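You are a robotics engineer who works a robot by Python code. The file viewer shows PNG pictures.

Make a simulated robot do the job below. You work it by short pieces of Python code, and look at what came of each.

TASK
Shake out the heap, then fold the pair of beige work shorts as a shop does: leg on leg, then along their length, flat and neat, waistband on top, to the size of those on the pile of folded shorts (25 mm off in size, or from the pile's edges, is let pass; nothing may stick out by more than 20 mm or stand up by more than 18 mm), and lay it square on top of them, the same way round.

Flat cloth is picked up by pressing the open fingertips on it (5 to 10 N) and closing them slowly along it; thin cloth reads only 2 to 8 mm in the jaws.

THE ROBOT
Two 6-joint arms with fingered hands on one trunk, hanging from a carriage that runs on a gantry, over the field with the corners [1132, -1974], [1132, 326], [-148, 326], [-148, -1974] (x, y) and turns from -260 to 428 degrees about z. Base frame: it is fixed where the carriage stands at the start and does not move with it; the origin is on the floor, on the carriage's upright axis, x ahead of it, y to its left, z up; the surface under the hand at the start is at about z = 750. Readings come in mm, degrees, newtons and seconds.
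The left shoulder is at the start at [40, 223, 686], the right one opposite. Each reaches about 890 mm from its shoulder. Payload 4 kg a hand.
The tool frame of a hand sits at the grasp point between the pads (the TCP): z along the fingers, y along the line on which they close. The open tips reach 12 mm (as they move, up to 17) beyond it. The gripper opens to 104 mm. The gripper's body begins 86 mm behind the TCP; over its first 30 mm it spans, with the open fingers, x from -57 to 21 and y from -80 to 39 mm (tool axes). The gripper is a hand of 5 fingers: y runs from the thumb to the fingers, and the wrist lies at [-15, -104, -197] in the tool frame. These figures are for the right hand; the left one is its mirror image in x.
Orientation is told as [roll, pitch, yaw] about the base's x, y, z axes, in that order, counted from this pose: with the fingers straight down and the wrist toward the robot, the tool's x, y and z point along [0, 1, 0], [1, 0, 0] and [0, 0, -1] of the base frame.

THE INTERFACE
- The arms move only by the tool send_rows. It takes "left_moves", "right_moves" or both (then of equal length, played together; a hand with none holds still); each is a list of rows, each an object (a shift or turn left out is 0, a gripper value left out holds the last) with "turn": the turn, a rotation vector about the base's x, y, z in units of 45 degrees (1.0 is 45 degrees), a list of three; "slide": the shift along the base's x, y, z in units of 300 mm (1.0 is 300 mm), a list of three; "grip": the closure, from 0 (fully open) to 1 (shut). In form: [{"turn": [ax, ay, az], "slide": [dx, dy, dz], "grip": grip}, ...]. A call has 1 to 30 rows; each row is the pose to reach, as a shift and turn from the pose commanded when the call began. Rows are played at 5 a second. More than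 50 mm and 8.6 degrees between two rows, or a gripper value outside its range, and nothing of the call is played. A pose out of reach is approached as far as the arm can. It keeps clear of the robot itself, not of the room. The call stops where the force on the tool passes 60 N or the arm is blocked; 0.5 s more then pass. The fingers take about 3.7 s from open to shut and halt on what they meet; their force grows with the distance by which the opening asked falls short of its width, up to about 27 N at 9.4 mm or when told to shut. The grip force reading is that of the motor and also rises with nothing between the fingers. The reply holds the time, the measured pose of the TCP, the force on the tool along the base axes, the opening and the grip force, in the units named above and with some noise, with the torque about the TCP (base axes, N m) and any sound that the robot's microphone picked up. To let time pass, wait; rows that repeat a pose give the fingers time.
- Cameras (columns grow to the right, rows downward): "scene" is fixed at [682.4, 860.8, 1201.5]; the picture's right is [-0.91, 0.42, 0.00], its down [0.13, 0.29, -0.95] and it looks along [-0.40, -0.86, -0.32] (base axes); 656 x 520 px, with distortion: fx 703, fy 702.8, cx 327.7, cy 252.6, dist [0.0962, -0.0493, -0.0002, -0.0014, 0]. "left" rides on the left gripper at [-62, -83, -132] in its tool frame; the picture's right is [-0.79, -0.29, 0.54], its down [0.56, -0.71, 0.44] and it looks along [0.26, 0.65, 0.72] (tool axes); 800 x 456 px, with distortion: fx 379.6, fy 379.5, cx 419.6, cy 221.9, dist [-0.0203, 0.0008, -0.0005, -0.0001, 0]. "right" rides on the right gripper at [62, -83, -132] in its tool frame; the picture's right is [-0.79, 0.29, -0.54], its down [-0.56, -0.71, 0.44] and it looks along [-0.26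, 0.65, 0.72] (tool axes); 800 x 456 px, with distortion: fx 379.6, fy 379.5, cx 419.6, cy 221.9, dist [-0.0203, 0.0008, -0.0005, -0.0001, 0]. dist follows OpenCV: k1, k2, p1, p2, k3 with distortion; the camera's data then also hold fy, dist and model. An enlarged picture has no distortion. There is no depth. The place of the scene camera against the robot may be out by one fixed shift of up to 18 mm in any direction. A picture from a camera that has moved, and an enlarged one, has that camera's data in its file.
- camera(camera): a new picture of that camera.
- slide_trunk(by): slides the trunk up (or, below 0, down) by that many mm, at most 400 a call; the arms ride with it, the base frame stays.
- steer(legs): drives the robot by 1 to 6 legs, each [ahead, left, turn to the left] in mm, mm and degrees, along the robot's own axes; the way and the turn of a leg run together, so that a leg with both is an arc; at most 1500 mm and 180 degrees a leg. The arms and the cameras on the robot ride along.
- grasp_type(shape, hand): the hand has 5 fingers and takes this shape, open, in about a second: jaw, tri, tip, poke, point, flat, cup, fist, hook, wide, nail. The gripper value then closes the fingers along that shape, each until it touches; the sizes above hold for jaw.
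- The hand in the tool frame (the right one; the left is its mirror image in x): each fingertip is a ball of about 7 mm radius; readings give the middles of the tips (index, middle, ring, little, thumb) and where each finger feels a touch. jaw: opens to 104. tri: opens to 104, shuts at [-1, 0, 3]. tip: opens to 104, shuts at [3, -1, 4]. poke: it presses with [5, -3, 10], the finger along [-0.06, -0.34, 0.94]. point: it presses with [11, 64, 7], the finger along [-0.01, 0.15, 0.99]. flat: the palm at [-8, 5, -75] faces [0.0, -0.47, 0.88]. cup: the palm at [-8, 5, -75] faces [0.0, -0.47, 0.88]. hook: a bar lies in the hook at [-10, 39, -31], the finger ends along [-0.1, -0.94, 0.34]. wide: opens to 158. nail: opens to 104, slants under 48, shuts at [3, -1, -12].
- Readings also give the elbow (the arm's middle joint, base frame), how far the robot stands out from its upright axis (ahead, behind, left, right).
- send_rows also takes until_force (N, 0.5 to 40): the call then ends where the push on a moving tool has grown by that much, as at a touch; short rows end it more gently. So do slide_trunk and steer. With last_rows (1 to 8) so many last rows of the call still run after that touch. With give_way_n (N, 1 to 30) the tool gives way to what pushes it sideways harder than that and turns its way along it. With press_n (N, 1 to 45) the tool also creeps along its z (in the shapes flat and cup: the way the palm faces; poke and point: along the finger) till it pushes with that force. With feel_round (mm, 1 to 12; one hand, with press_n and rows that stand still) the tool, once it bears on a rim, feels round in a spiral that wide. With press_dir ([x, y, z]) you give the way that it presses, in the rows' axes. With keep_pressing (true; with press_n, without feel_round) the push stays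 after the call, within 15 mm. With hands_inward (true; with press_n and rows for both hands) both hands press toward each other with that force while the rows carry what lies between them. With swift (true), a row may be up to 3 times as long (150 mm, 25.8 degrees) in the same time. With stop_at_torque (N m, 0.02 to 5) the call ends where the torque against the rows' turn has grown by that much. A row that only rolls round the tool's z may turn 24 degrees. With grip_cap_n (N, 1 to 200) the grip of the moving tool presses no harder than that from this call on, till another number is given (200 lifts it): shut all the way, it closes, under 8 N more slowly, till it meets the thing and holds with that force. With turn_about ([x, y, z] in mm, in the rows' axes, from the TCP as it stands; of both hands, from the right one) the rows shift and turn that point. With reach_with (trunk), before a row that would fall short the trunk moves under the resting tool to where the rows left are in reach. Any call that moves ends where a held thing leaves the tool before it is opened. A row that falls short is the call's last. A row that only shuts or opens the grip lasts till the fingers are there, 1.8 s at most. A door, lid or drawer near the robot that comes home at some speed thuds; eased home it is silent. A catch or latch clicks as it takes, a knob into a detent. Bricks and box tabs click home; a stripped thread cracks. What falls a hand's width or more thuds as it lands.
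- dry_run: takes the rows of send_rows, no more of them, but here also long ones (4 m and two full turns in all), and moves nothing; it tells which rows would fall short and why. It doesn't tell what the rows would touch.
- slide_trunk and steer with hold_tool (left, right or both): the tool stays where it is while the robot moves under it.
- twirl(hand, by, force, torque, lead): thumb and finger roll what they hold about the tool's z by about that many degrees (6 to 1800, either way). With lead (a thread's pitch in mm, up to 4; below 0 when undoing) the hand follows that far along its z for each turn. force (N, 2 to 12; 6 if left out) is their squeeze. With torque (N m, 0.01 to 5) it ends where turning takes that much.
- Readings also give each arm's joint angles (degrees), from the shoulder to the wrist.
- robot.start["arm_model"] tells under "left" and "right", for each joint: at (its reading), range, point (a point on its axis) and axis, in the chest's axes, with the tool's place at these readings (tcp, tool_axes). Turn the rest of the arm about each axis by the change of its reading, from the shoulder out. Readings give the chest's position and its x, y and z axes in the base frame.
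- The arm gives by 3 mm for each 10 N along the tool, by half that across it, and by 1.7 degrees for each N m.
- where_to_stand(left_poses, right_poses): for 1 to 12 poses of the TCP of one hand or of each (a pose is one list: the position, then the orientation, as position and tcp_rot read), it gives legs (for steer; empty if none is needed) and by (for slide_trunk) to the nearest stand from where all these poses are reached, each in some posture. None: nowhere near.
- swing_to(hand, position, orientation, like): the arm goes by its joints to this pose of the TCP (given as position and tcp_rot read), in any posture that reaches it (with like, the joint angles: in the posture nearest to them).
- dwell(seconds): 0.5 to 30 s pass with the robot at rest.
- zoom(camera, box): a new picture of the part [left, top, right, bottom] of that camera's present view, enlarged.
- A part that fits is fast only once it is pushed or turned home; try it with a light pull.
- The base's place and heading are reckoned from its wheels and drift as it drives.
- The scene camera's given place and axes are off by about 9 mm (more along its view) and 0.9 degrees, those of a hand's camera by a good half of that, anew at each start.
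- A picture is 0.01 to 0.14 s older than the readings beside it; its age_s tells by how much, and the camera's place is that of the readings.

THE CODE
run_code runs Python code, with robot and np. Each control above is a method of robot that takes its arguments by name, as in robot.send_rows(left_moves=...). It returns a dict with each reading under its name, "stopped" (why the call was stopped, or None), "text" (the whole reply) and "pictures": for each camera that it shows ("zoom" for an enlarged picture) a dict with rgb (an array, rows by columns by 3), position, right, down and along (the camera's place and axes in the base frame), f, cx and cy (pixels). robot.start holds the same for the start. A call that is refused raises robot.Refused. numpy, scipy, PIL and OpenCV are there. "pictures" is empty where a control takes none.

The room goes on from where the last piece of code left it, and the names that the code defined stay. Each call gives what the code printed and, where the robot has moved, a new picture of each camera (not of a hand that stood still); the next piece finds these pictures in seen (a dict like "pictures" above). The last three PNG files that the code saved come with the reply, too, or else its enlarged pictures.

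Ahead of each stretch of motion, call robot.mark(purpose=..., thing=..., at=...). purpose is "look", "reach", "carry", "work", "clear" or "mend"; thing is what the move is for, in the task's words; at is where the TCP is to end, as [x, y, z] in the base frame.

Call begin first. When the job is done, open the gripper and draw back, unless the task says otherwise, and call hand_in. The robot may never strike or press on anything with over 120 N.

Request:
begin()

```text
The code runs in /workdir/runs/start0.
time_s: 0.0
left_position: [293.0, 483.5, 943.5]
left_tcp_rot: [0.0, 0.0, 0.0]
left_ft_force: [0.0, 0.0, 0.0]
left_torque: [0.0, 0.0, 0.0]
left_opening: 103.5
left_gripper_force: 0.0
left_shape: jaw
left_fingertips: [[-10.3, 58.5, 2.5], [9.2, 60.0, 4.1], [30.5, 58.9, 0.3], [54.2, 54.9, -17.9], [-0.3, -59.1, 2.1]]
left_joint angles: [24.3, 136.2, 0.0, 68.6, -42.6, 93.0, 165.3]
left_elbow: [-34.0, 461.0, 925.0]
right_position: [595.5, -53.6, 943.8]
right_tcp_rot: [0.0, 0.0, 0.0]
right_ft_force: [0.0, 0.0, 0.0]
right_torque: [0.0, 0.0, 0.0]
right_opening: 103.7
right_gripper_force: 0.0
right_shape: jaw
right_fingertips: [[10.0, 57.8, 2.7], [-10.2, 58.8, 4.1], [-30.5, 59.2, -0.3], [-55.0, 55.1, -18.1], [-0.3, -59.3, 2.1]]
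right_joint angles: [131.0, -19.0, 0.0, 8.9, 1.4, -102.7, 19.3]
right_elbow: [265.0, -111.0, 923.0]
trunk travel left (down, up): [-99.0, 701.0]
robot x, y, heading: [2.4, 0.3, 0.2]
stands out: [670.0, 110.0, 600.0, 290.0]
chest position: [-0.0, -0.0, 686.2]
chest axes: [[1.0, 0.0, 0.0], [0.0, 1.0, 0.0], [0.0, 0.0, 1.0]]
at 0 s; pictures: scene, right, left
```

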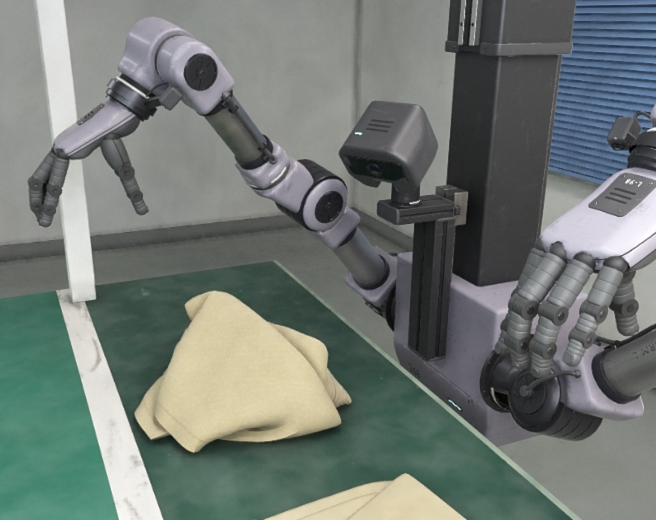

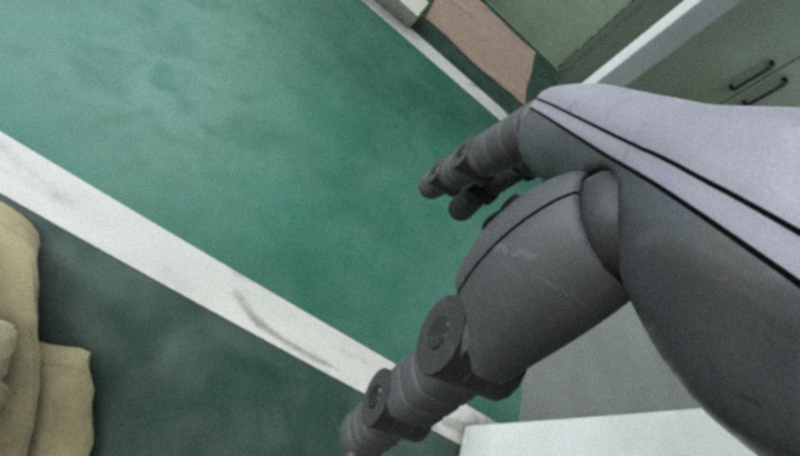

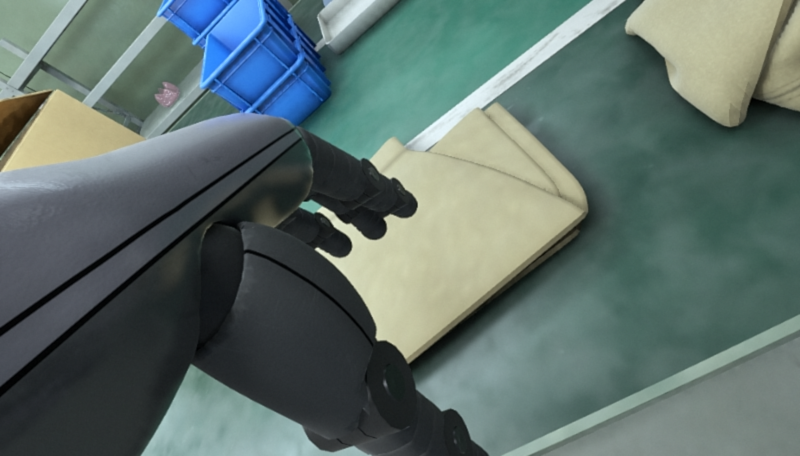

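```python
import json, os
print(os.getcwd(), os.listdir('.'))
s=robot.start
for k,v in s.items():
    if k=='pictures':
        for c,p in v.items():
            print(c,{kk:(vv if kk!='rgb' else vv.shape) for kk,vv in p.items()})
    elif k!='text': print(k,v)
print([m for m in dir(robot) if not m.startswith('_')])
```

```text
/workdir/runs/start0 ['now.json', '.link', '.new', '.mark', '.shown', 'printed.txt', 'pics']
stopped None
time_s 0.0
left_position [293.0, 483.5, 943.5]
left_tcp_rot [0.0, 0.0, 0.0]
left_ft_force [0.0, 0.0, 0.0]
left_torque [0.0, 0.0, 0.0]
left_opening 103.5
left_gripper_force 0.0
left_shape jaw
left_fingertips [[-10.3, 58.5, 2.5], [9.2, 60.0, 4.1], [30.5, 58.9, 0.3], [54.2, 54.9, -17.9], [-0.3, -59.1, 2.1]]
left_joint angles [24.3, 136.2, 0.0, 68.6, -42.6, 93.0, 165.3]
left_elbow [-34.0, 461.0, 925.0]
right_position [595.5, -53.6, 943.8]
right_tcp_rot [0.0, 0.0, 0.0]
right_ft_force [0.0, 0.0, 0.0]
right_torque [0.0, 0.0, 0.0]
right_opening 103.7
right_gripper_force 0.0
right_shape jaw
right_fingertips [[10.0, 57.8, 2.7], [-10.2, 58.8, 4.1], [-30.5, 59.2, -0.3], [-55.0, 55.1, -18.1], [-0.3, -59.3, 2.1]]
right_joint angles [131.0, -19.0, 0.0, 8.9, 1.4, -102.7, 19.3]
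right_elbow [265.0, -111.0, 923.0]
trunk travel left (down, up) [-99.0, 701.0]
robot x, y, heading [2.4, 0.3, 0.2]
stands out [670.0, 110.0, 600.0, 290.0]
chest position [-0.0, -0.0, 686.2]
chest axes [[1.0, 0.0, 0.0], [0.0, 1.0, 0.0], [0.0, 0.0, 1.0]]
scene {'position': array([ 682.4,  860.8, 1201.5]), 'right': array([-0.9067,  0.4217,  0.    ]), 'down': array([ 0.134 ,  0.2882, -0.9481]), 'along': array([-0.3998, -0.8597, -0.3178]), 'f': 703.0, 'cx': 327.7, 'cy': 252.6, 'fy': 702.8, 'dist': array([ 0.0962, -0.0493, -0.0002, -0.0014,  0.    ]), 'model': 'radial', 'age_s': 0.102, 'rgb': (520, 656, 3)}
right {'position': array([ 513. ,    9.2, 1076.3]), 'right': array([ 0.2879, -0.7903,  0.5409]), 'down': array([-0.7062, -0.5567, -0.4375]), 'along': array([ 0.6469, -0.256 , -0.7184]), 'f': 379.6, 'cx': 419.6, 'cy': 221.9, 'fy': 379.5, 'dist': array([-0.0203,  0.0008, -0.0005, -0.0001,  0.    ]), 'model': 'radial', 'age_s': 0.085, 'rgb': (456, 800, 3)}
left {'position': array([ 210.4,  422.2, 1075.9]), 'right': array([-0.2891, -0.7871, -0.5448]), 'down': array([-0.7054,  0.5599, -0.4347]), 'along': array([ 0.6473,  0.2587, -0.717 ]), 'f': 379.6, 'cx': 419.6, 'cy': 221.9, 'fy': 379.5, 'dist': array([-0.0203,  0.0008, -0.0005, -0.0001,  0.    ]), 'model': 'radial', 'age_s': 0.083, 'rgb': (456, 800, 3)}
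arm_model {'left': {'at': [24.28, 136.15, 0.0, 68.59, -42.58, 92.95, 165.32], 'range': [[-66.0, 170.0], [-23.0, 147.0], [0.0, 0.0], [2.0, 144.0], [-164.0, 164.0], [-115.0, 115.0], [-172.0, 172.0]], 'point': [[40.0, 152.4, 0.0], [40.0, 223.0, 0.0], [9.4, 294.5, 67.9], [-34.5, 461.4, 238.7], [20.3, 505.9, 314.2], [188.5, 498.5, 454.6], [221.6, 498.5, 410.6]], 'axis': [[0.0, -1.0, 0.0], [0.9116, 0.0, 0.4111], [0.0, 0.0, 0.0], [0.2848, 0.7212, -0.6315], [-0.7405, -0.2528, -0.6227], [-0.2021, 0.9674, -0.1524], [-0.602, 0.0001, 0.7985]], 'slides': [False, False, False, False, False, False, False], 'tcp': [293.0, 483.5, 257.3], 'tool_axes': [[0.0003, 1.0, 0.0002], [1.0, -0.0003, 0.0002], [0.0002, 0.0002, -1.0]]}, 'right': {'at': [131.05, -19.05, 0.0, 8.92, 1.35, -102.73, 19.31], 'range': [[-66.0, 170.0], [-23.0, 147.0], [0.0, 0.0], [2.0, 144.0], [-164.0, 164.0], [-115.0, 115.0], [-172.0, 172.0]], 'point': [[40.0, -152.3, 0.0], [40.0, -223.0, 0.0], [113.6, -189.3, 64.1], [265.4, -110.7, 236.5], [348.0, -77.3, 289.0], [491.0, -68.6, 454.8], [524.1, -68.6, 410.9]], 'axis': [[0.0, -1.0, 0.0], [0.6567, 0.0, -0.7542], [0.0, 0.0, 0.0], [0.2461, -0.9453, 0.2143], [0.6024, 0.3224, 0.7302], [0.2639, -0.9438, 0.1989], [0.602, 0.0001, -0.7985]], 'slides': [False, False, False, False, False, False, False], 'tcp': [595.5, -53.6, 257.6], 'tool_axes': [[0.0001, 1.0, 0.0002], [1.0, -0.0001, 0.0002], [0.0002, 0.0002, -1.0]]}}
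['Refused', 'start']
at 0 s; pictures: none, as the robot has not moved
```

```python
import cv2
from PIL import Image
from scipy.spatial.transform import Rotation as Rot
def ray(p,u,v):
    K=np.array([[p['f'],0,p['cx']],[0,p.get('fy',p['f']),p['cy']],[0,0,1]],float)
    d=p.get('dist',None)
    xy=cv2.undistortPoints(np.array([[[u,v]]],float),K,None if d is None else np.array(d,float))[0,0]
    r=xy[0]*np.array(p['right'])+xy[1]*np.array(p['down'])+np.array(p['along'])
    return r/np.linalg.norm(r)
def hit(p,u,v,z=750):
    r=ray(p,u,v);o=np.array(p['position']);return o+r*(z-o[2])/r[2]
def proj(p,P):
    P=np.atleast_2d(np.array(P,float))-np.array(p['position'])
    c=np.stack([P@p['right'],P@p['down'],P@p['along']],1)
    x=c[:,0]/c[:,2];y=c[:,1]/c[:,2]
    d=p.get('dist',None)
    if d is not None:
        r2=x*x+y*y;k=1+d[0]*r2+d[1]*r2*r2+d[4]*r2**3
        x,y=x*k+2*d[2]*x*y+d[3]*(r2+2*x*x),y*k+d[2]*(r2+2*y*y)+2*d[3]*x*y
    uv=np.stack([x*p['f']+p['cx'],y*p.get('fy',p['f'])+p['cy']],1)
    uv[c[:,2]<=1]=-1e5
    return uv
def tri(obs):
    A=np.zeros((3,3));b=np.zeros(3)
    for p,u,v in obs:
        r=ray(p,u,v);M=np.eye(3)-np.outer(r,r);A+=M;b+=M@np.array(p['position'])
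    X=np.linalg.solve(A,b)
    return X,[np.linalg.norm(np.cross(X-p['position'],ray(p,u,v))).round(1) for p,u,v in obs]
def ortho(p,xr=(150,900),yr=(-500,800),z=750,s=1.0,grid=True):
    # picture: up = +x, left = +y
    xs=np.arange(xr[1],xr[0],-1/s);ys=np.arange(yr[1],yr[0],-1/s)
    X,Y=np.meshgrid(xs,ys,indexing='ij')
    uv=proj(p,np.stack([X.ravel(),Y.ravel(),np.full(X.size,z)],1)).astype(np.float32)
    im=cv2.remap(np.ascontiguousarray(p['rgb']),uv[:,0].reshape(X.shape),uv[:,1].reshape(X.shape),cv2.INTER_CUBIC)
    if grid:
        im=im.copy()
        for x in range(int(np.ceil(xr[0]/100))*100,int(xr[1]),100):
            r=int((xr[1]-x)*s);im[r,::3]=(255,0,0);cv2.putText(im,str(x),(2,r-2),0,0.4,(255,255,0),1)
        for y in range(int(np.ceil(yr[0]/100))*100,int(yr[1]),100):
            c=min(int((yr[1]-y)*s),im.shape[1]-1);im[::3,c]=(255,0,0);cv2.putText(im,str(y),(c+2,12),0,0.4,(255,255,0),1)
    return im
def save(im,n): Image.fromarray(im).save(n)
P0=robot.start['pictures']
save(np.vstack([ortho(P0['scene'],(150,900),(-500,800),s=0.8),ortho(P0['left'],(150,900),(-500,800),s=0.8)]),'o.png')
z=robot.zoom(camera='scene',box=[100,250,400,490])
save(z['pictures']['zoom']['rgb'],'z1.png')
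z=robot.zoom(camera='left',box=[290,70,630,380])
save(z['pictures']['zoom']['rgb'],'z2.png')
print(z['text'])
```

```text
1.45 times; it has an f, cx and cy of its own
at 0 s; pictures: o.png, z1.png, z2.png
```

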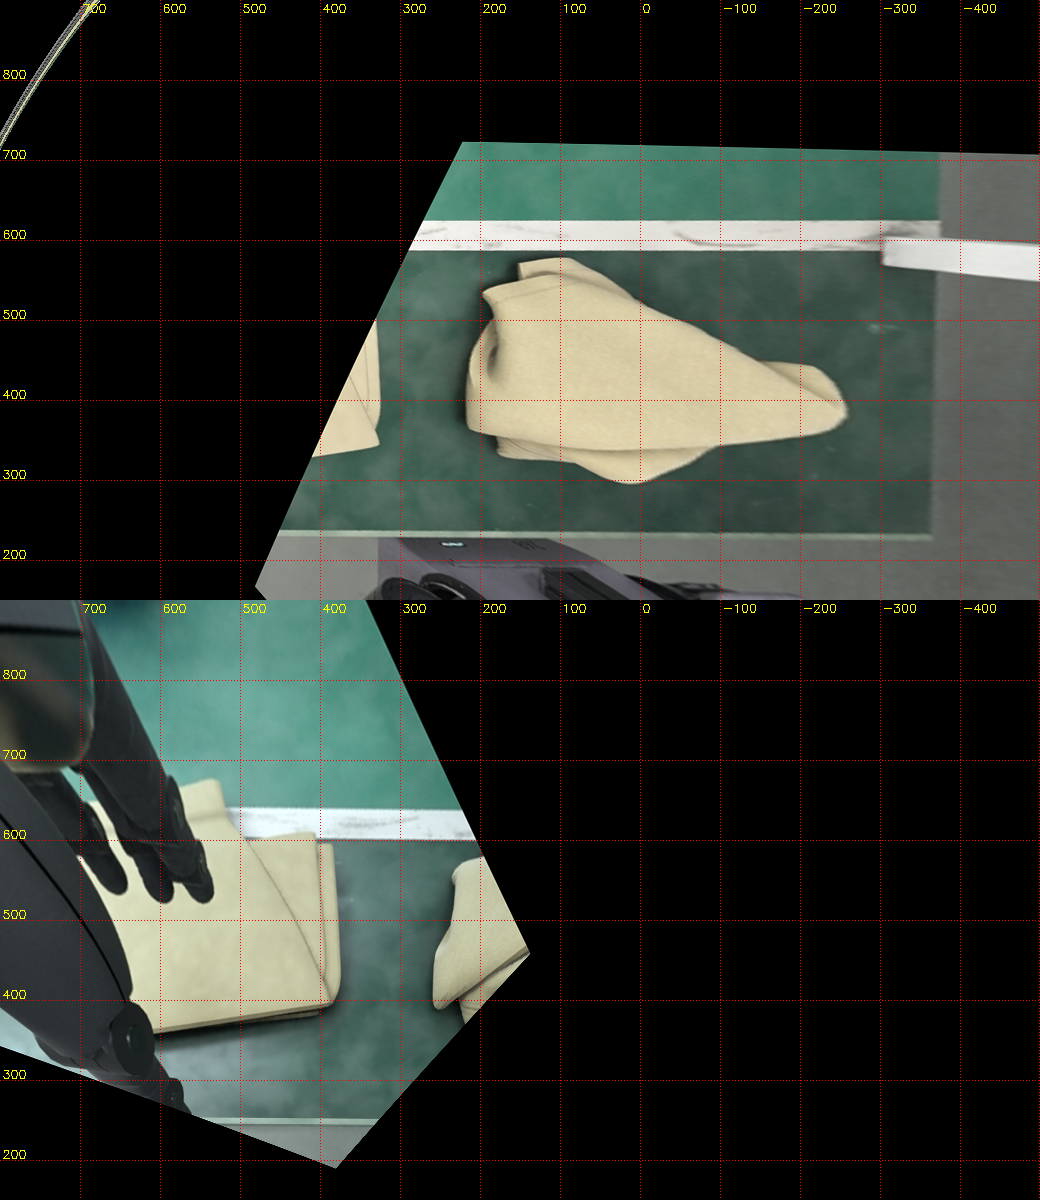

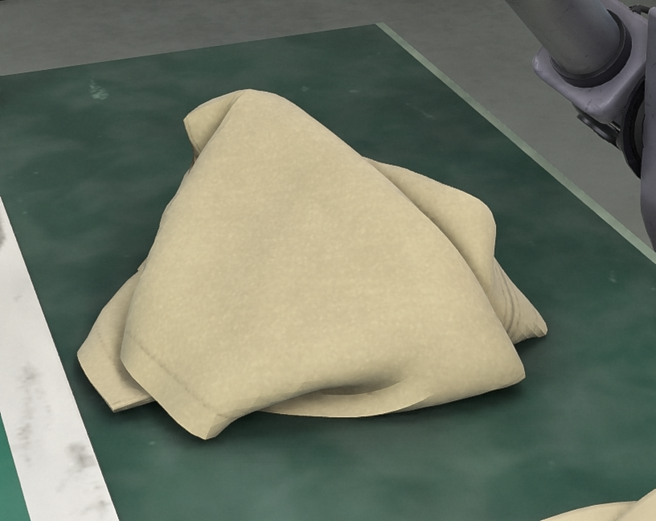

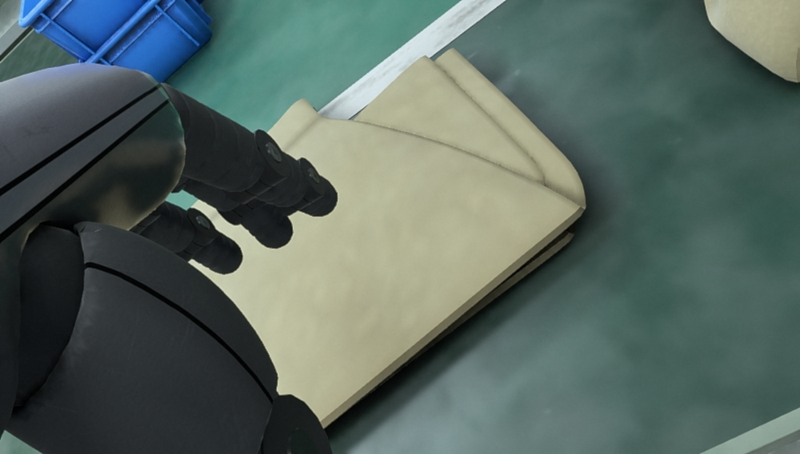

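```python
a=ortho(P0['right'],(100,1500),(-600,1300),s=0.5);b=ortho(P0['left'],(100,1500),(-600,1300),s=0.5);c=ortho(P0['scene'],(100,1500),(-600,1300),s=0.5)
save(a,'o1.png');save(b,'o2.png')
z=robot.zoom(camera='right',box=[0,160,260,456])
save(z['pictures']['zoom']['rgb'],'z2.png')
print(z['text'])
```

```text
Traceback (most recent call last):
  File "code3", line 1, in <module>
    a=ortho(P0['right'],(100,1500),(-600,1300),s=0.5);b=ortho(P0['left'],(100,1500),(-600,1300),s=0.5);c=ortho(P0['scene'],(100,1500),(-600,1300),s=0.5)
  File "code2", line 38, in ortho
    r=int((xr[1]-x)*s);im[r,::3]=(255,0,0);cv2.putText(im,str(x),(2,r-2),0,0.4,(255,255,0),1)
                       ~~^^^^^^^
IndexError: index 700 is out of bounds for axis 0 with size 700
at 0 s; pictures: none, as the robot has not moved
```

```python
def ortho(p,xr=(150,900),yr=(-500,800),z=750,s=1.0,grid=True,step=100):
    xs=np.arange(xr[1],xr[0],-1/s);ys=np.arange(yr[1],yr[0],-1/s)
    X,Y=np.meshgrid(xs,ys,indexing='ij')
    Pw=np.stack([X.ravel(),Y.ravel(),np.full(X.size,z)],1)
    uv=proj(p,Pw).astype(np.float32)
    D=Pw-p['position'];ca=(D@p['along'])/np.linalg.norm(D,axis=1);uv[ca<0.5]=-1e4
    im=cv2.remap(np.ascontiguousarray(p['rgb']),uv[:,0].reshape(X.shape),uv[:,1].reshape(X.shape),cv2.INTER_CUBIC)
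    if grid: im=gridon(im,xr,yr,s,step)
    return im
def gridon(im,xr,yr,s,step=100):
    im=im.copy()
    for x in range(int(np.ceil(xr[0]/step))*step,int(xr[1]),step):
        r=min(int((xr[1]-x)*s),im.shape[0]-1);im[r,::4]=(255,0,0);cv2.putText(im,str(x),(2,r-2),0,0.4,(255,255,0),1)
    for y in range(int(np.ceil(yr[0]/step))*step,int(yr[1]),step):
        c=min(int((yr[1]-y)*s),im.shape[1]-1);im[::4,c]=(255,0,0);cv2.putText(im,str(y),(c+2,12),0,0.4,(255,255,0),1)
    return im
a=ortho(P0['right'],(100,1500),(-600,1300),s=0.5);b=ortho(P0['left'],(100,1500),(-600,1300),s=0.5)
save(a,'o1.png');save(b,'o2.png')
z=robot.zoom(camera='right',box=[0,160,260,456])
save(z['pictures']['zoom']['rgb'],'z2.png')
print(z['text'])
```

```text
1.49 times; it has an f, cx and cy of its own
at 0 s; pictures: o1.png, o2.png, z2.png
```

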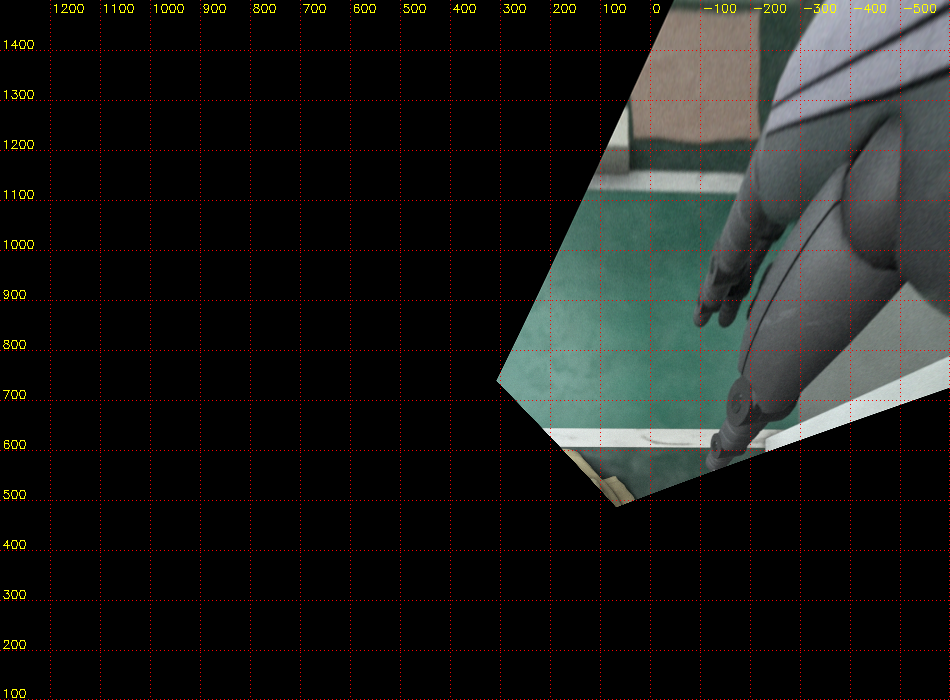

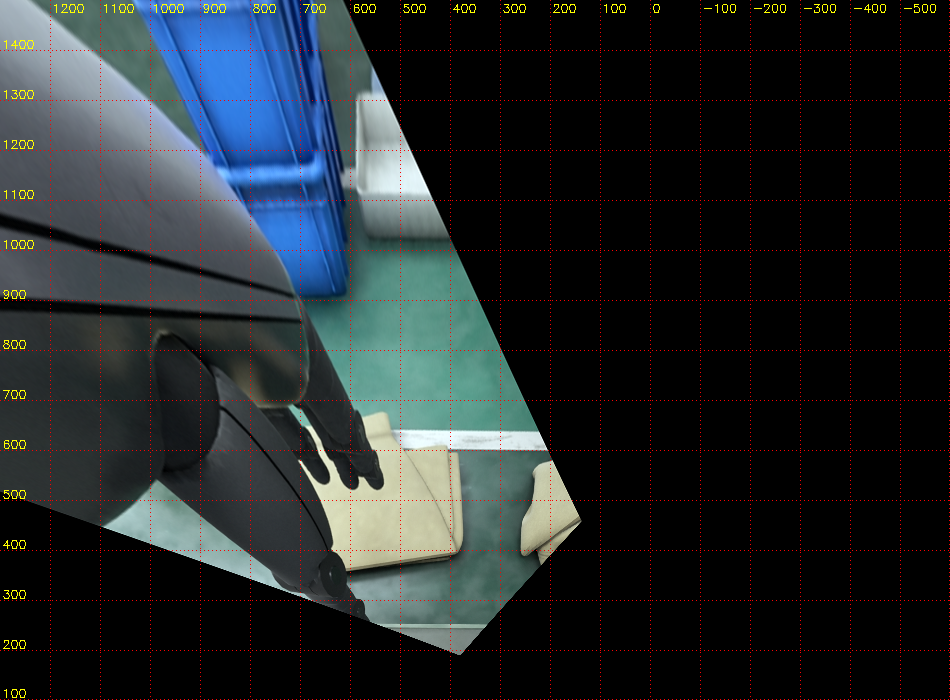

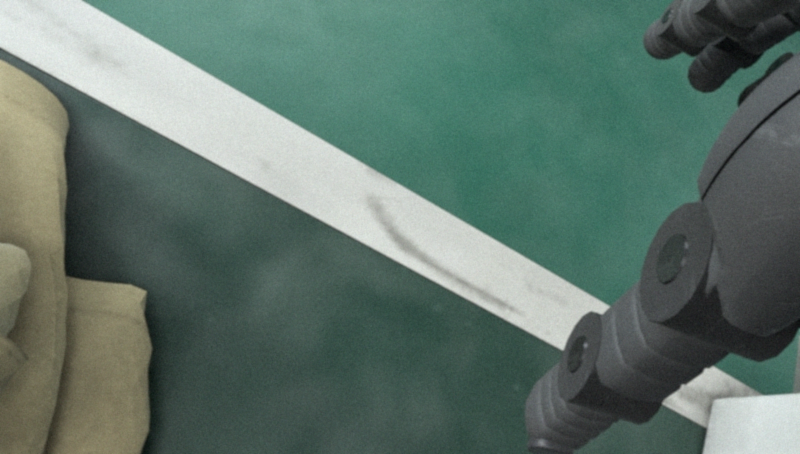

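```python
R0=np.array([[0,1,0],[1,0,0],[0,0,-1]],float).T
def Rof(rpy): return Rot.from_euler('xyz',rpy,degrees=True).as_matrix()@R0
def tips(st,h): return np.array(st[h+'_position'])+np.array(st[h+'_fingertips'])@Rof(st[h+'_tcp_rot']).T
ims=[]
for h,box in (('right',[10,130,170,257]),('left',[490,270,650,397])):
    z=robot.zoom(camera='scene',box=box);p=z['pictures']['zoom']
    print(z['text'],{k:v for k,v in p.items() if k!='rgb'})
    im=p['rgb'].copy()
    uv=proj(p,tips(s,h));print(uv.round(1))
    for u,v in uv: cv2.circle(im,(int(u),int(v)),3,(255,0,0),-1)
    save(im,h+'.png');ims.append(p)
ZS=ims
```

```text
4.13 times; it has an f, cx and cy of its own {'position': array([ 682.4,  860.8, 1201.5]), 'right': array([-0.9067,  0.4217,  0.    ]), 'down': array([ 0.134 ,  0.2882, -0.9481]), 'along': array([-0.3998, -0.8597, -0.3178]), 'f': 2906.7, 'cx': 1295.7, 'cy': 502.8, 'age_s': 0.102}
[[112.2 443.9]
 [104.6 430.8]
 [ 96.8 400.1]
 [ 98.2 324.8]
 [502.2 387.2]]
4.13 times; it has an f, cx and cy of its own {'position': array([ 682.4,  860.8, 1201.5]), 'right': array([-0.9067,  0.4217,  0.    ]), 'down': array([ 0.134 ,  0.2882, -0.9481]), 'along': array([-0.3998, -0.8597, -0.3178]), 'f': 2903.0, 'cx': -659.9, 'cy': -71.0, 'age_s': 0.102}
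[[ 63.2 410.4]
 [123.6 465.8]
 [209.4 499.3]
 [334.2 462.8]
 [564.6 313.4]]
at 0 s; pictures: right.png, left.png
```

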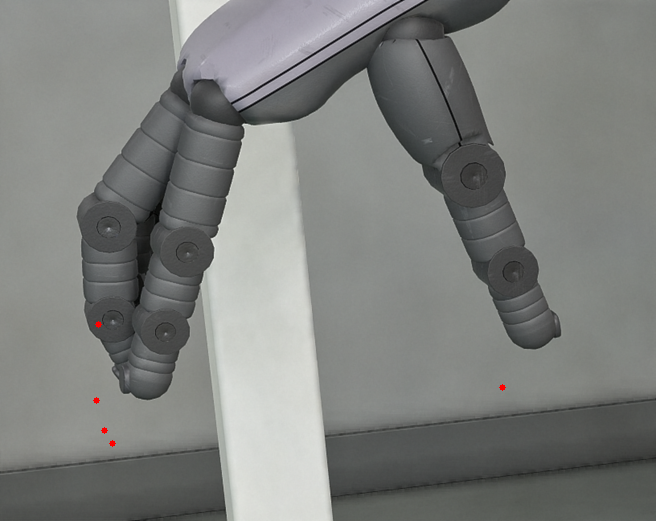

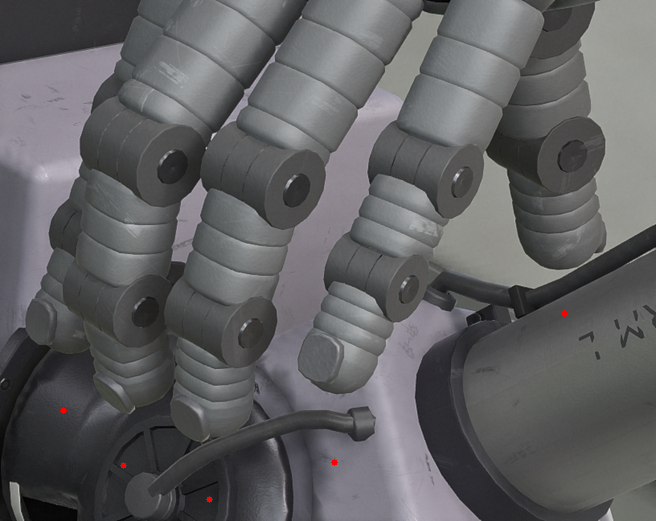

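```python
from scipy.optimize import least_squares
def adj(p,x):
    q=dict(p);R=Rot.from_rotvec(np.radians(x[3:6])).as_matrix()
    q['position']=np.array(p['position'])+x[:3]
    for k in('right','down','along'):q[k]=R@np.array(p[k])
    return q
tr=tips(s,'right');tl=tips(s,'left')
SO=[(ZS[0],tr[0],(149,378)),(ZS[0],tr[4],(531,326)),(ZS[1],tl[0],(63,318)),(ZS[1],tl[1],(134,372)),(ZS[1],tl[2],(213,402)),(ZS[1],tl[3],(341,358)),(ZS[1],tl[4],(559,230))]
def res(x):
    r=[(proj(adj(p,x),P)[0]-uv)/4 for p,P,uv in SO]
    return np.concatenate(r+[x[:3]/10,x[3:]/0.9])
o=least_squares(res,np.zeros(6));XS=o.x;print(o.x.round(2),o.fun.round(1))
save(ortho(adj(P0['scene'],XS),(150,900),(-500,800),s=0.8),'o.png')
ZH={}
for h,box in (('right',[300,130,640,456]),('left',[240,130,580,456])):
    z=robot.zoom(camera=h,box=box);p=z['pictures']['zoom'];ZH[h]=p
    im=p['rgb'].copy()
    uv=proj(p,tips(s,h));print(uv.round(1))
    for u,v in uv: cv2.circle(im,(int(u),int(v)),3,(255,0,0),-1)
    save(im,h+'.png')
```

```text
[ 1.105e+01  1.247e+01 -6.990e+00  5.000e-01 -1.000e-02  1.200e-01] [-0.3  0.1 -0.1  0.   2.   0.  -1.  -0.5  0.1 -0.4 -1.4  0.9  0.6 -0.
  1.1  1.2 -0.7  0.6 -0.   0.1]
[[352.4  99.9]
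 [390.5 128.7]
 [435.8 151.3]
 [512.7 175. ]
 [262.7 444.1]]
[[394.   95.2]
 [357.2 122.8]
 [311.7 150.3]
 [235.5 172.7]
 [489.1 439.5]]
at 0 s; pictures: o.png, right.png, left.png
```

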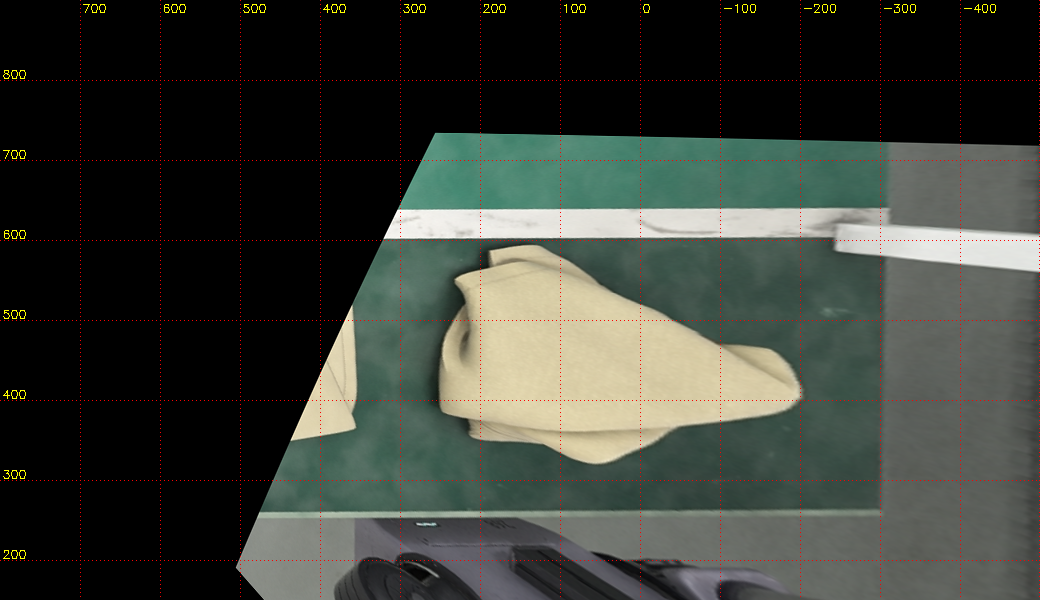

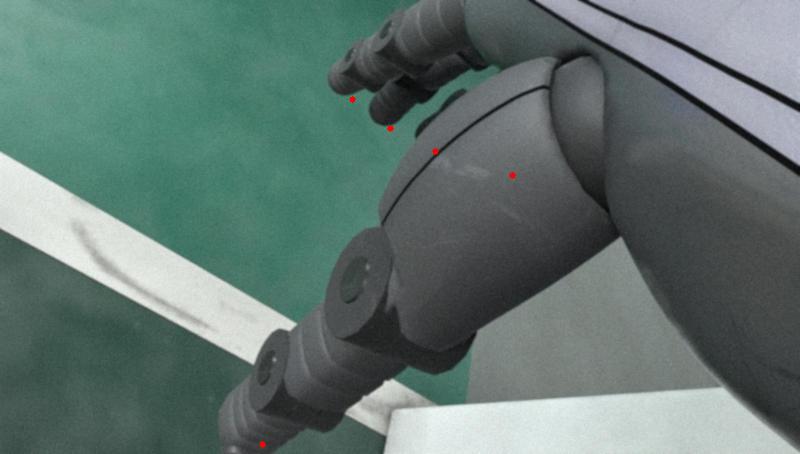

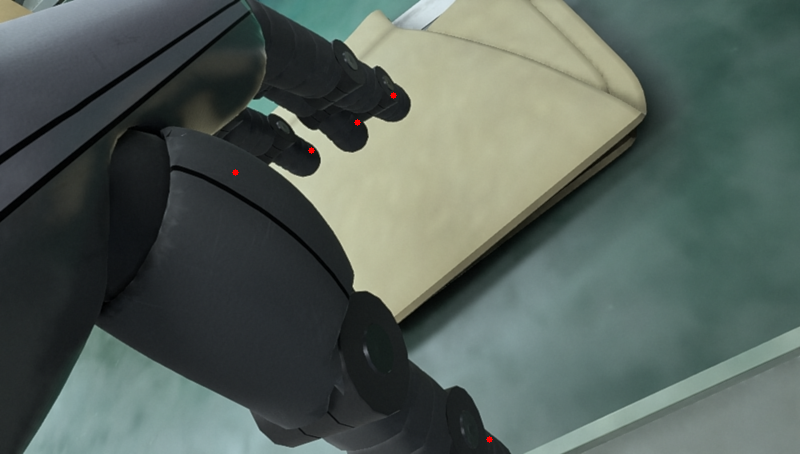

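```python
def enh(im,lo=1,hi=99.5):
    g=cv2.cvtColor(im,cv2.COLOR_RGB2LAB);c=cv2.createCLAHE(3.0,(4,4));g[...,0]=c.apply(g[...,0]);return cv2.cvtColor(g,cv2.COLOR_LAB2RGB)
for i,box in enumerate(([125,360,255,463],[250,320,380,440],[160,275,290,378])):
    z=robot.zoom(camera='scene',box=box);save(enh(z['pictures']['zoom']['rgb']),f'z{i}.png')
```

```text
at 0 s; pictures: z0.png, z1.png, z2.png
```

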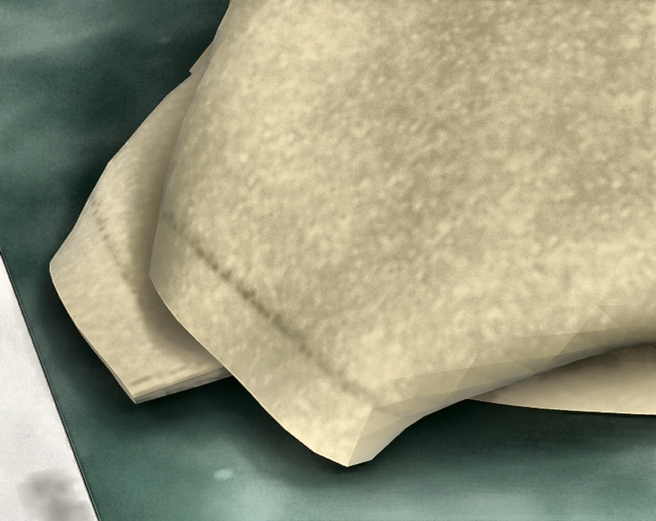

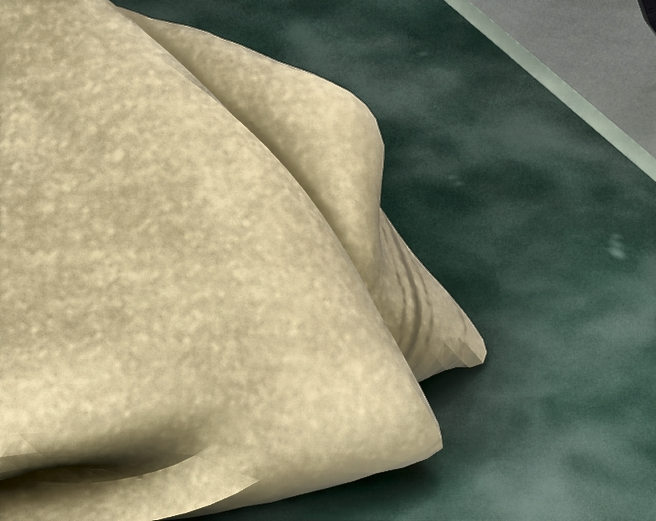

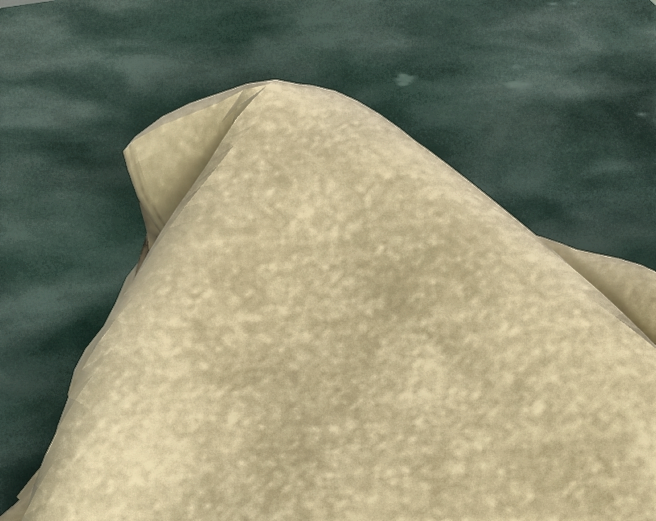

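```python
AM=s['arm_model']
JI=[0,1,3,4,5,6]
def fk(h,q,full=False):
    m=AM[h];R=np.eye(3);t=np.zeros(3);pts=[];axs=[]
    for i in range(7):
        a=np.array(m['axis'][i],float);p=np.array(m['point'][i],float)
        pts.append(R@p+t);axs.append(R@a)
        if np.linalg.norm(a)<.5: continue
        a/=np.linalg.norm(a)
        Ri=cv2.Rodrigues(a*np.radians(q[i]-m['at'][i]))[0]
        t=t+R@(p-Ri@p);R=R@Ri
    T=np.array(m['tool_axes']).T
    P=R@np.array(m['tcp'])+t
    if full: return P,R@T,np.array(pts),np.array(axs)
    return P,R@T
def ik(h,P,Rt,q0,it=60):
    rg=np.array(AM[h]['range']);q=np.array(q0,float)
    for k in range(it):
        p,R,pts,axs=fk(h,q,True)
        e=np.r_[P-p,300*Rot.from_matrix(Rt@R.T).as_rotvec()]
        if np.linalg.norm(e)<0.05:break
        J=np.array([np.r_[np.cross(axs[i],p-pts[i]),300*axs[i]] for i in JI]).T
        dq=np.degrees(np.linalg.solve(J.T@J+25*np.eye(6),J.T@e));m=np.abs(dq).max()
        if m>20:dq*=20/m
        q[JI]+=dq;q=np.clip(q,rg[:,0],rg[:,1])
    return q,np.linalg.norm(e)
def iks(h,P,Rt,n=30):
    rg=np.array(AM[h]['range']);out=[];rs=np.random.RandomState(0)
    for i in range(n):
        q,e=ik(h,P,Rt,rg[:,0]+rs.rand(7)*(rg[:,1]-rg[:,0]))
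        if e<1 and not any(np.abs(q-o).max()<3 for o in out): out.append(q)
    return out
def margin(h,q):
    rg=np.array(AM[h]['range']);return np.minimum(q-rg[:,0],rg[:,1]-q)[JI].min()
np.set_printoptions(suppress=True,linewidth=160,precision=1)
for h in('left','right'):
    print(h,fk(h,np.zeros(7),True)[2:], fk(h,np.zeros(7))[0])
for cz in (686,850,1000,1150,1300):
    print('chest',cz)
    for h,P in(('left',[450,250,760]),('right',[450,0,760])):
        for q in iks(h,np.array(P)-[0,0,cz],R0): print(h,q.round(0),(fk(h,q,True)[2][3]+[0,0,cz]).round(0))
```

```text
left (array([[  40. ,  152.4,    0. ],
       [  40. ,  223. ,    0. ],
       [  40. ,  223. , -103.2],
       [  70.2,  223. , -344.2],
       [  39.9,  223. , -443. ],
       [  39.9,  285.6, -653.1],
       [  39.9,  285.6, -708.2]]), array([[ 0., -1.,  0.],
       [ 1.,  0., -0.],
       [ 0.,  0.,  0.],
       [ 0., -1., -0.],
       [ 0., -0.,  1.],
       [ 0., -1., -0.],
       [ 0., -0.,  1.]])) [   4.7  270.6 -873.6]
right (array([[  40. , -152.3,    0. ],
       [  40. , -223. ,    0. ],
       [  40. , -223. , -103.3],
       [  70.3, -223. , -344.1],
       [  40. , -223. , -443. ],
       [  40. , -285.6, -653. ],
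       [  40. , -285.6, -708. ]]), array([[ 0., -1.,  0.],
       [-1.,  0.,  0.],
       [ 0.,  0.,  0.],
       [ 0., -1.,  0.],
       [ 0., -0., -1.],
       [-0., -1.,  0.],
       [-0., -0., -1.]])) [   4.7 -270.6 -873.4]
chest 686
chest 850
chest 1000
left [  21.   35.    0.  128. -145.  106. -158.] [171. 419. 747.]
left [-37. 142.   0. 139.  16. -37. 129.] [ 226.  437. 1197.]
chest 1150
left [  1.  -6.   0. 124.  -5. -88.  -3.] [ 77. 188. 808.]
left [   1.   28.    0.  120. -157.   81. -166.] [ 77. 386. 848.]
chest 1300
left [ -6.  -4.   0. 102.  -3. -59.  -1.] [ 36. 200. 955.]
at 0 s; pictures: none, as the robot has not moved
```

```python
def pano(ps,az=(-120,120),el=(-70,80),s=4):
    A,E=np.meshgrid(np.radians(np.arange(az[1],az[0],-1/s)),np.radians(np.arange(el[1],el[0],-1/s)))
    D=np.stack([np.cos(E)*np.cos(A),np.cos(E)*np.sin(A),np.sin(E)],-1).reshape(-1,3)
    out=np.zeros(A.shape+(3,),np.uint8)
    for p in ps:
        uv=proj(p,p['position']+D*1000).astype(np.float32);uv[D@p['along']<0.5]=-1e4
        im=cv2.remap(np.ascontiguousarray(p['rgb']),uv[:,0].reshape(A.shape),uv[:,1].reshape(A.shape),cv2.INTER_LINEAR)
        m=im.sum(2)>0;out[m]=im[m]
    for a in range(az[0],az[1],20):
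        c=min(int((az[1]-a)*s),out.shape[1]-1);out[::5,c]=(255,0,0);cv2.putText(out,str(a),(c+2,12),0,0.4,(255,255,0),1)
    for e in range(el[0],el[1],10):
        r=min(int((el[1]-e)*s),out.shape[0]-1);out[r,::5]=(255,0,0);cv2.putText(out,str(e),(2,r-2),0,0.4,(255,255,0),1)
    return out
save(pano([P0['left'],P0['right']],el=(-80,20)),'o.png')
z=robot.zoom(camera='left',box=[0,0,350,200]);save(z['pictures']['zoom']['rgb'],'z0.png')
z=robot.zoom(camera='scene',box=[0,0,656,520]);save(z['pictures']['zoom']['rgb'],'z1.png')
```

```text
at 0 s; pictures: o.png, z0.png, z1.png
```

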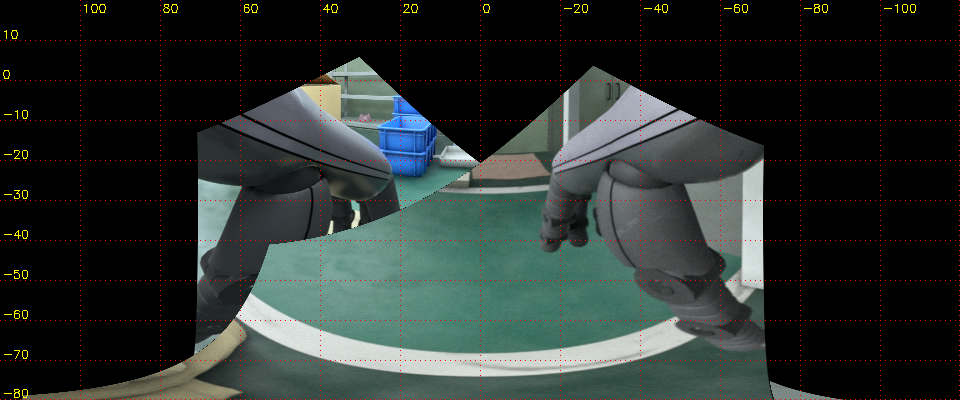

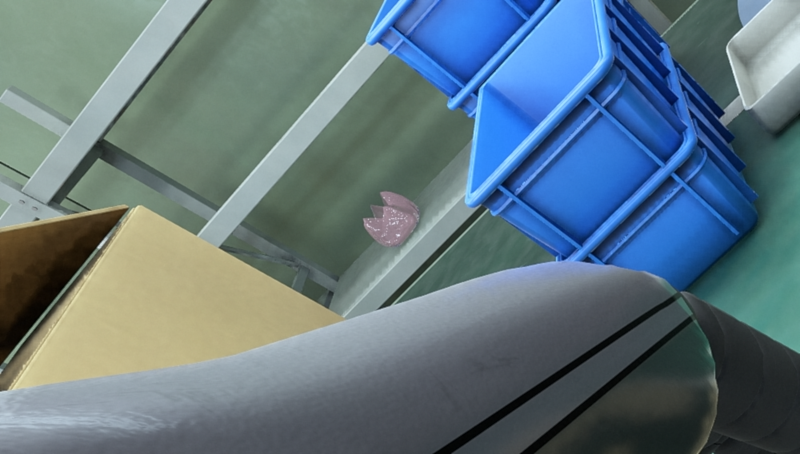

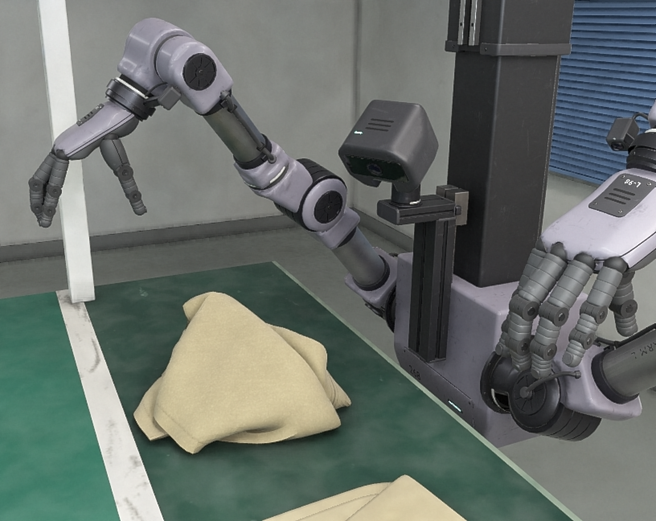

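```python
import time
# analytic-ish fast IK in zero-config (right arm; left by mirror)
def ikall(h,P,Rt):
    """all solutions; P in chest frame"""
    P=np.array(P,float)
    if h=='left':
        M=np.diag([1,-1,1.]);P=M@P;Rt=M@Rt@np.diag([-1,1,1.])
    W=P+Rt@WT-np.array([40,-223,0.]);a7=Rt@A7T
    d2=W@W
    # unknown q5 (scan), q4 from distance, q1,q2 from direction; constraint a6.a7=0
    q5=np.radians(np.linspace(-180,180,181))
    out=[]
    def ev(q5,sg):
        # forearm vector in the elbow frame
        c,s_=np.cos(q5),np.sin(q5)
        off=np.stack([-62.6*s_,-62.6*c,0*c],1)  # rotation about -z
        f=off+np.array([-30.3,0,-308.9])
        u=np.array([30.3,0,-344.1])
        # rotate f about -y by q4: x'=x c - z s ; z'= x s + z c
        A=u[0]*f[:,0]+u[2]*f[:,2];B=-u[0]*f[:,2]+u[2]*f[:,0]
        C=(d2-u@u-(f*f).sum(1))/2
        rr=np.hypot(A,B);ok=np.abs(C)<=rr
        q4=np.arctan2(B,A)+np.arccos(np.clip(C/rr,-1,1))
        c4,s4=np.cos(q4),np.sin(q4)
        w=np.stack([u[0]+f[:,0]*c4-f[:,2]*s4,f[:,1],u[2]+f[:,0]*s4+f[:,2]*c4],1)
        # about -x by q2: y'=y c + z s ; z'=-y s+z c
        r2=np.hypot(w[:,1],w[:,2]);ok&=np.abs(W[1])<=r2
        q2=np.arctan2(w[:,2],w[:,1])+sg*np.arccos(np.clip(W[1]/r2,-1,1))
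        c2,s2=np.cos(q2),np.sin(q2)
        z2=-w[:,1]*s2+w[:,2]*c2
        q1=np.arctan2(W[2],W[0])-np.arctan2(z2,w[:,0])
        c1,s1=np.cos(q1),np.sin(q1)
        a=np.stack([-s_,-c,0*c],1)
        a=np.stack([a[:,0]*c4-a[:,2]*s4,a[:,1],a[:,0]*s4+a[:,2]*c4],1)
        a=np.stack([a[:,0],a[:,1]*c2+a[:,2]*s2,-a[:,1]*s2+a[:,2]*c2],1)
        a=np.stack([a[:,0]*c1-a[:,2]*s1,a[:,1],a[:,0]*s1+a[:,2]*c1],1)
        return a@a7,ok,q1,q2,q4
    rg=np.array(AM['right']['range'])
    for sg in(1,-1):
        g,ok,*_=ev(q5,sg)
        for i in np.where((g[:-1]*g[1:]<=0)&ok[:-1]&ok[1:])[0]:
            t=q5[i]+(q5[i+1]-q5[i])*g[i]/(g[i]-g[i+1])
            _,_,q1,q2,q4=ev(np.array([t]),sg)
            q=np.degrees([q1[0],q2[0],0,q4[0],t,0,0]);q=(q+180)%360-180
            if not all(rg[j,0]<=q[j]<=rg[j,1] for j in(0,1,3,4)):continue
            Rf=rv([0,-1,0],q[0])@rv([-1,0,0],q[1])@rv([0,-1,0],q[3])@rv([0,0,-1],q[4])
            b=Rf.T@a7;q[5]=np.degrees(np.arctan2(b[0],-b[2]))
            R7=(Rf@rv([0,-1,0],q[5])).T@Rt@RZ.T
            q[6]=-np.degrees(np.arctan2(R7[1,0],R7[0,0]))
            if abs(q[5])<=115 and abs(q[6])<=172:
                if h=='left': q[4]*=LS[0];q[6]*=LS[1]
                out.append(q)
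    return out
def rv(a,d): return cv2.Rodrigues(np.array(a,float)*np.radians(d))[0]
p,RZ,pts,axs=fk('right',np.zeros(7),True)
WT=RZ.T@(pts[5]-p);A7T=RZ.T@axs[6];LS=(1,1)
print(WT,A7T*100)
for h in('right','left'):
    q=np.array(AM[h]['at']);p,R=fk(h,q);t=time.time();print(q,ikall(h,p,R),time.time()-t)
for cz in(950,1100,1250,1380):
  for yaw in(0,45,90,-45):
    print('chest',cz,'yaw',yaw,' cols y=300..-700 step 50')
    for x in range(750,150,-100):
        line=''
        for y in range(300,-701,-50):
            S=[q for q in ikall('right',[x,y,760-cz],Rof([0,0,yaw])) if margin('right',q)>2]
            n=any(abs(q[4])<100 and q[5]<0 and q[1]<90 for q in S);e=any(q[1]>=90 for q in S)
            line+='N' if n else ('E' if e else ('f' if S else '.'))
        print(x,line)
```

```text
[ -15.  -104.5 -197.2] [ 0.  60.2 79.9]
[ 131.1  -19.1    0.     8.9    1.4 -102.7   19.3] [] 0.0018968582153320312
[ 24.3 136.2   0.   68.6 -42.6  93.  165.3] [array([ 24.3, 136.1,   0. ,  68.6, -42.6,  92.9, 165.3])] 0.0007433891296386719
chest 950 yaw 0  cols y=300..-700 step 50
750 ........NNNNNNNN.....
650 .........NNNNNNNNNN..
550 ..........N..NNNNNNNN
450 ...........EENE.....E
350 .....................
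250 .....................
chest 950 yaw 45  cols y=300..-700 step 50
750 .......NNNNN.........
650 .......NNNNNNNNNN....
550 .......fffffNNNNNNN..
450 ..........fENNNEEEENN
350 .....................
250 .....................
chest 950 yaw 90  cols y=300..-700 step 50
750 .....................
650 .....NNNfffff........
550 ....f........EEE.....
450 ...........EEEEEEEE..
350 ..........EEEE....EE.
250 ..........E..........
chest 950 yaw -45  cols y=300..-700 step 50
750 ........fNNNNNNN.....
650 ........ffNNNNNNNNNN.
550 ...........NN..NNNNNN
450 .............EEEN....
350 .....................
250 .....................
chest 1100 yaw 0  cols y=300..-700 step 50
750 .......NNNNNNNN......
650 .........NNNNNNNNNN..
550 ..........NNNNNNNNNNN
450 ...........NNNNN..fEN
350 ...........ff........
250 .....................
chest 1100 yaw 45  cols y=300..-700 step 50
750 .....................
650 .......NNNNNNNNN.....
550 .......fNNNNNNNNNNN..
450 ........fNNNNNNNNNNN.
350 ........ffEEE.......f
250 .....................
chest 1100 yaw 90  cols y=300..-700 step 50
750 .....................
650 ......NNNNNN.........
550 ....ffffffffffffN....
450 .....f..ffffNNNNNf...
350 .........ffNNEEEEEE..
250 .........fEE........f
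chest 1100 yaw -45  cols y=300..-700 step 50
750 .........NNNNNN......
650 ........ffNNNNNNNNNN.
550 .........ffNNNNNNNNNN
450 ..........ffNNNNNNNNN
350 ............NNN......
250 .....................
chest 1250 yaw 0  cols y=300..-700 step 50
750 .....................
650 .....ff.NNNNNNNNN....
550 .........NNNNNNNNNN..
450 ..........NNNNNNNNNNN
350 ..........NNNNNNNNNNN
250 ...........NNNN......
chest 1250 yaw 45  cols y=300..-700 step 50
750 .....................
650 .....fNNNNNNNN.......
550 .......NNNNNNNNNN....
450 .......fNNNNNNNNNNN..
350 .......ffNNNNNNNNfff.
250 .......ffNNNNNf...fff
chest 1250 yaw 90  cols y=300..-700 step 50
750 .....................
650 .....................
550 ....ffNNNNNNNNN......
450 .....ffNNNNNNNNNN....
350 ......ffNNNNNNNNNNN..
250 ......fffNNNNNNffffN.
chest 1250 yaw -45  cols y=300..-700 step 50
750 .....................
650 .......ffNNNNNNNNN...
550 ........ffNNNNNNNNNN.
450 .........ffNNNNNNNNNN
350 ..........ffNNNNNNNNN
250 ..........ffNNNNN....
chest 1380 yaw 0  cols y=300..-700 step 50
750 .....................
650 .....................
550 .....ff.NNNNNNNNN....
450 .........NNNNNNNNNN..
350 .........NNNNNNNNNNN.
250 ..........NNNNNNNNNff
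chest 1380 yaw 45  cols y=300..-700 step 50
750 .....................
650 .....................
550 .....fNNNNNNNN.......
450 ......fNNNNNNNNNN....
350 ......ffNNNNNNNNNN...
250 ......ffNNNNNNNNNff..
chest 1380 yaw 90  cols y=300..-700 step 50
750 .....................
650 .....................
550 .....................
450 ....ffNNNNNNNNN......
350 ....fffNNNNNNNNNN....
250 .....fffNNNNNNNNNN...
chest 1380 yaw -45  cols y=300..-700 step 50
750 .....................
650 .....................
550 .......fNNNNNNNNNN...
450 ........ffNNNNNNNNNN.
350 .........fNNNNNNNNNNN
250 .........ffNNNNNNNNNN
at 0 s; pictures: none, as the robot has not moved
```

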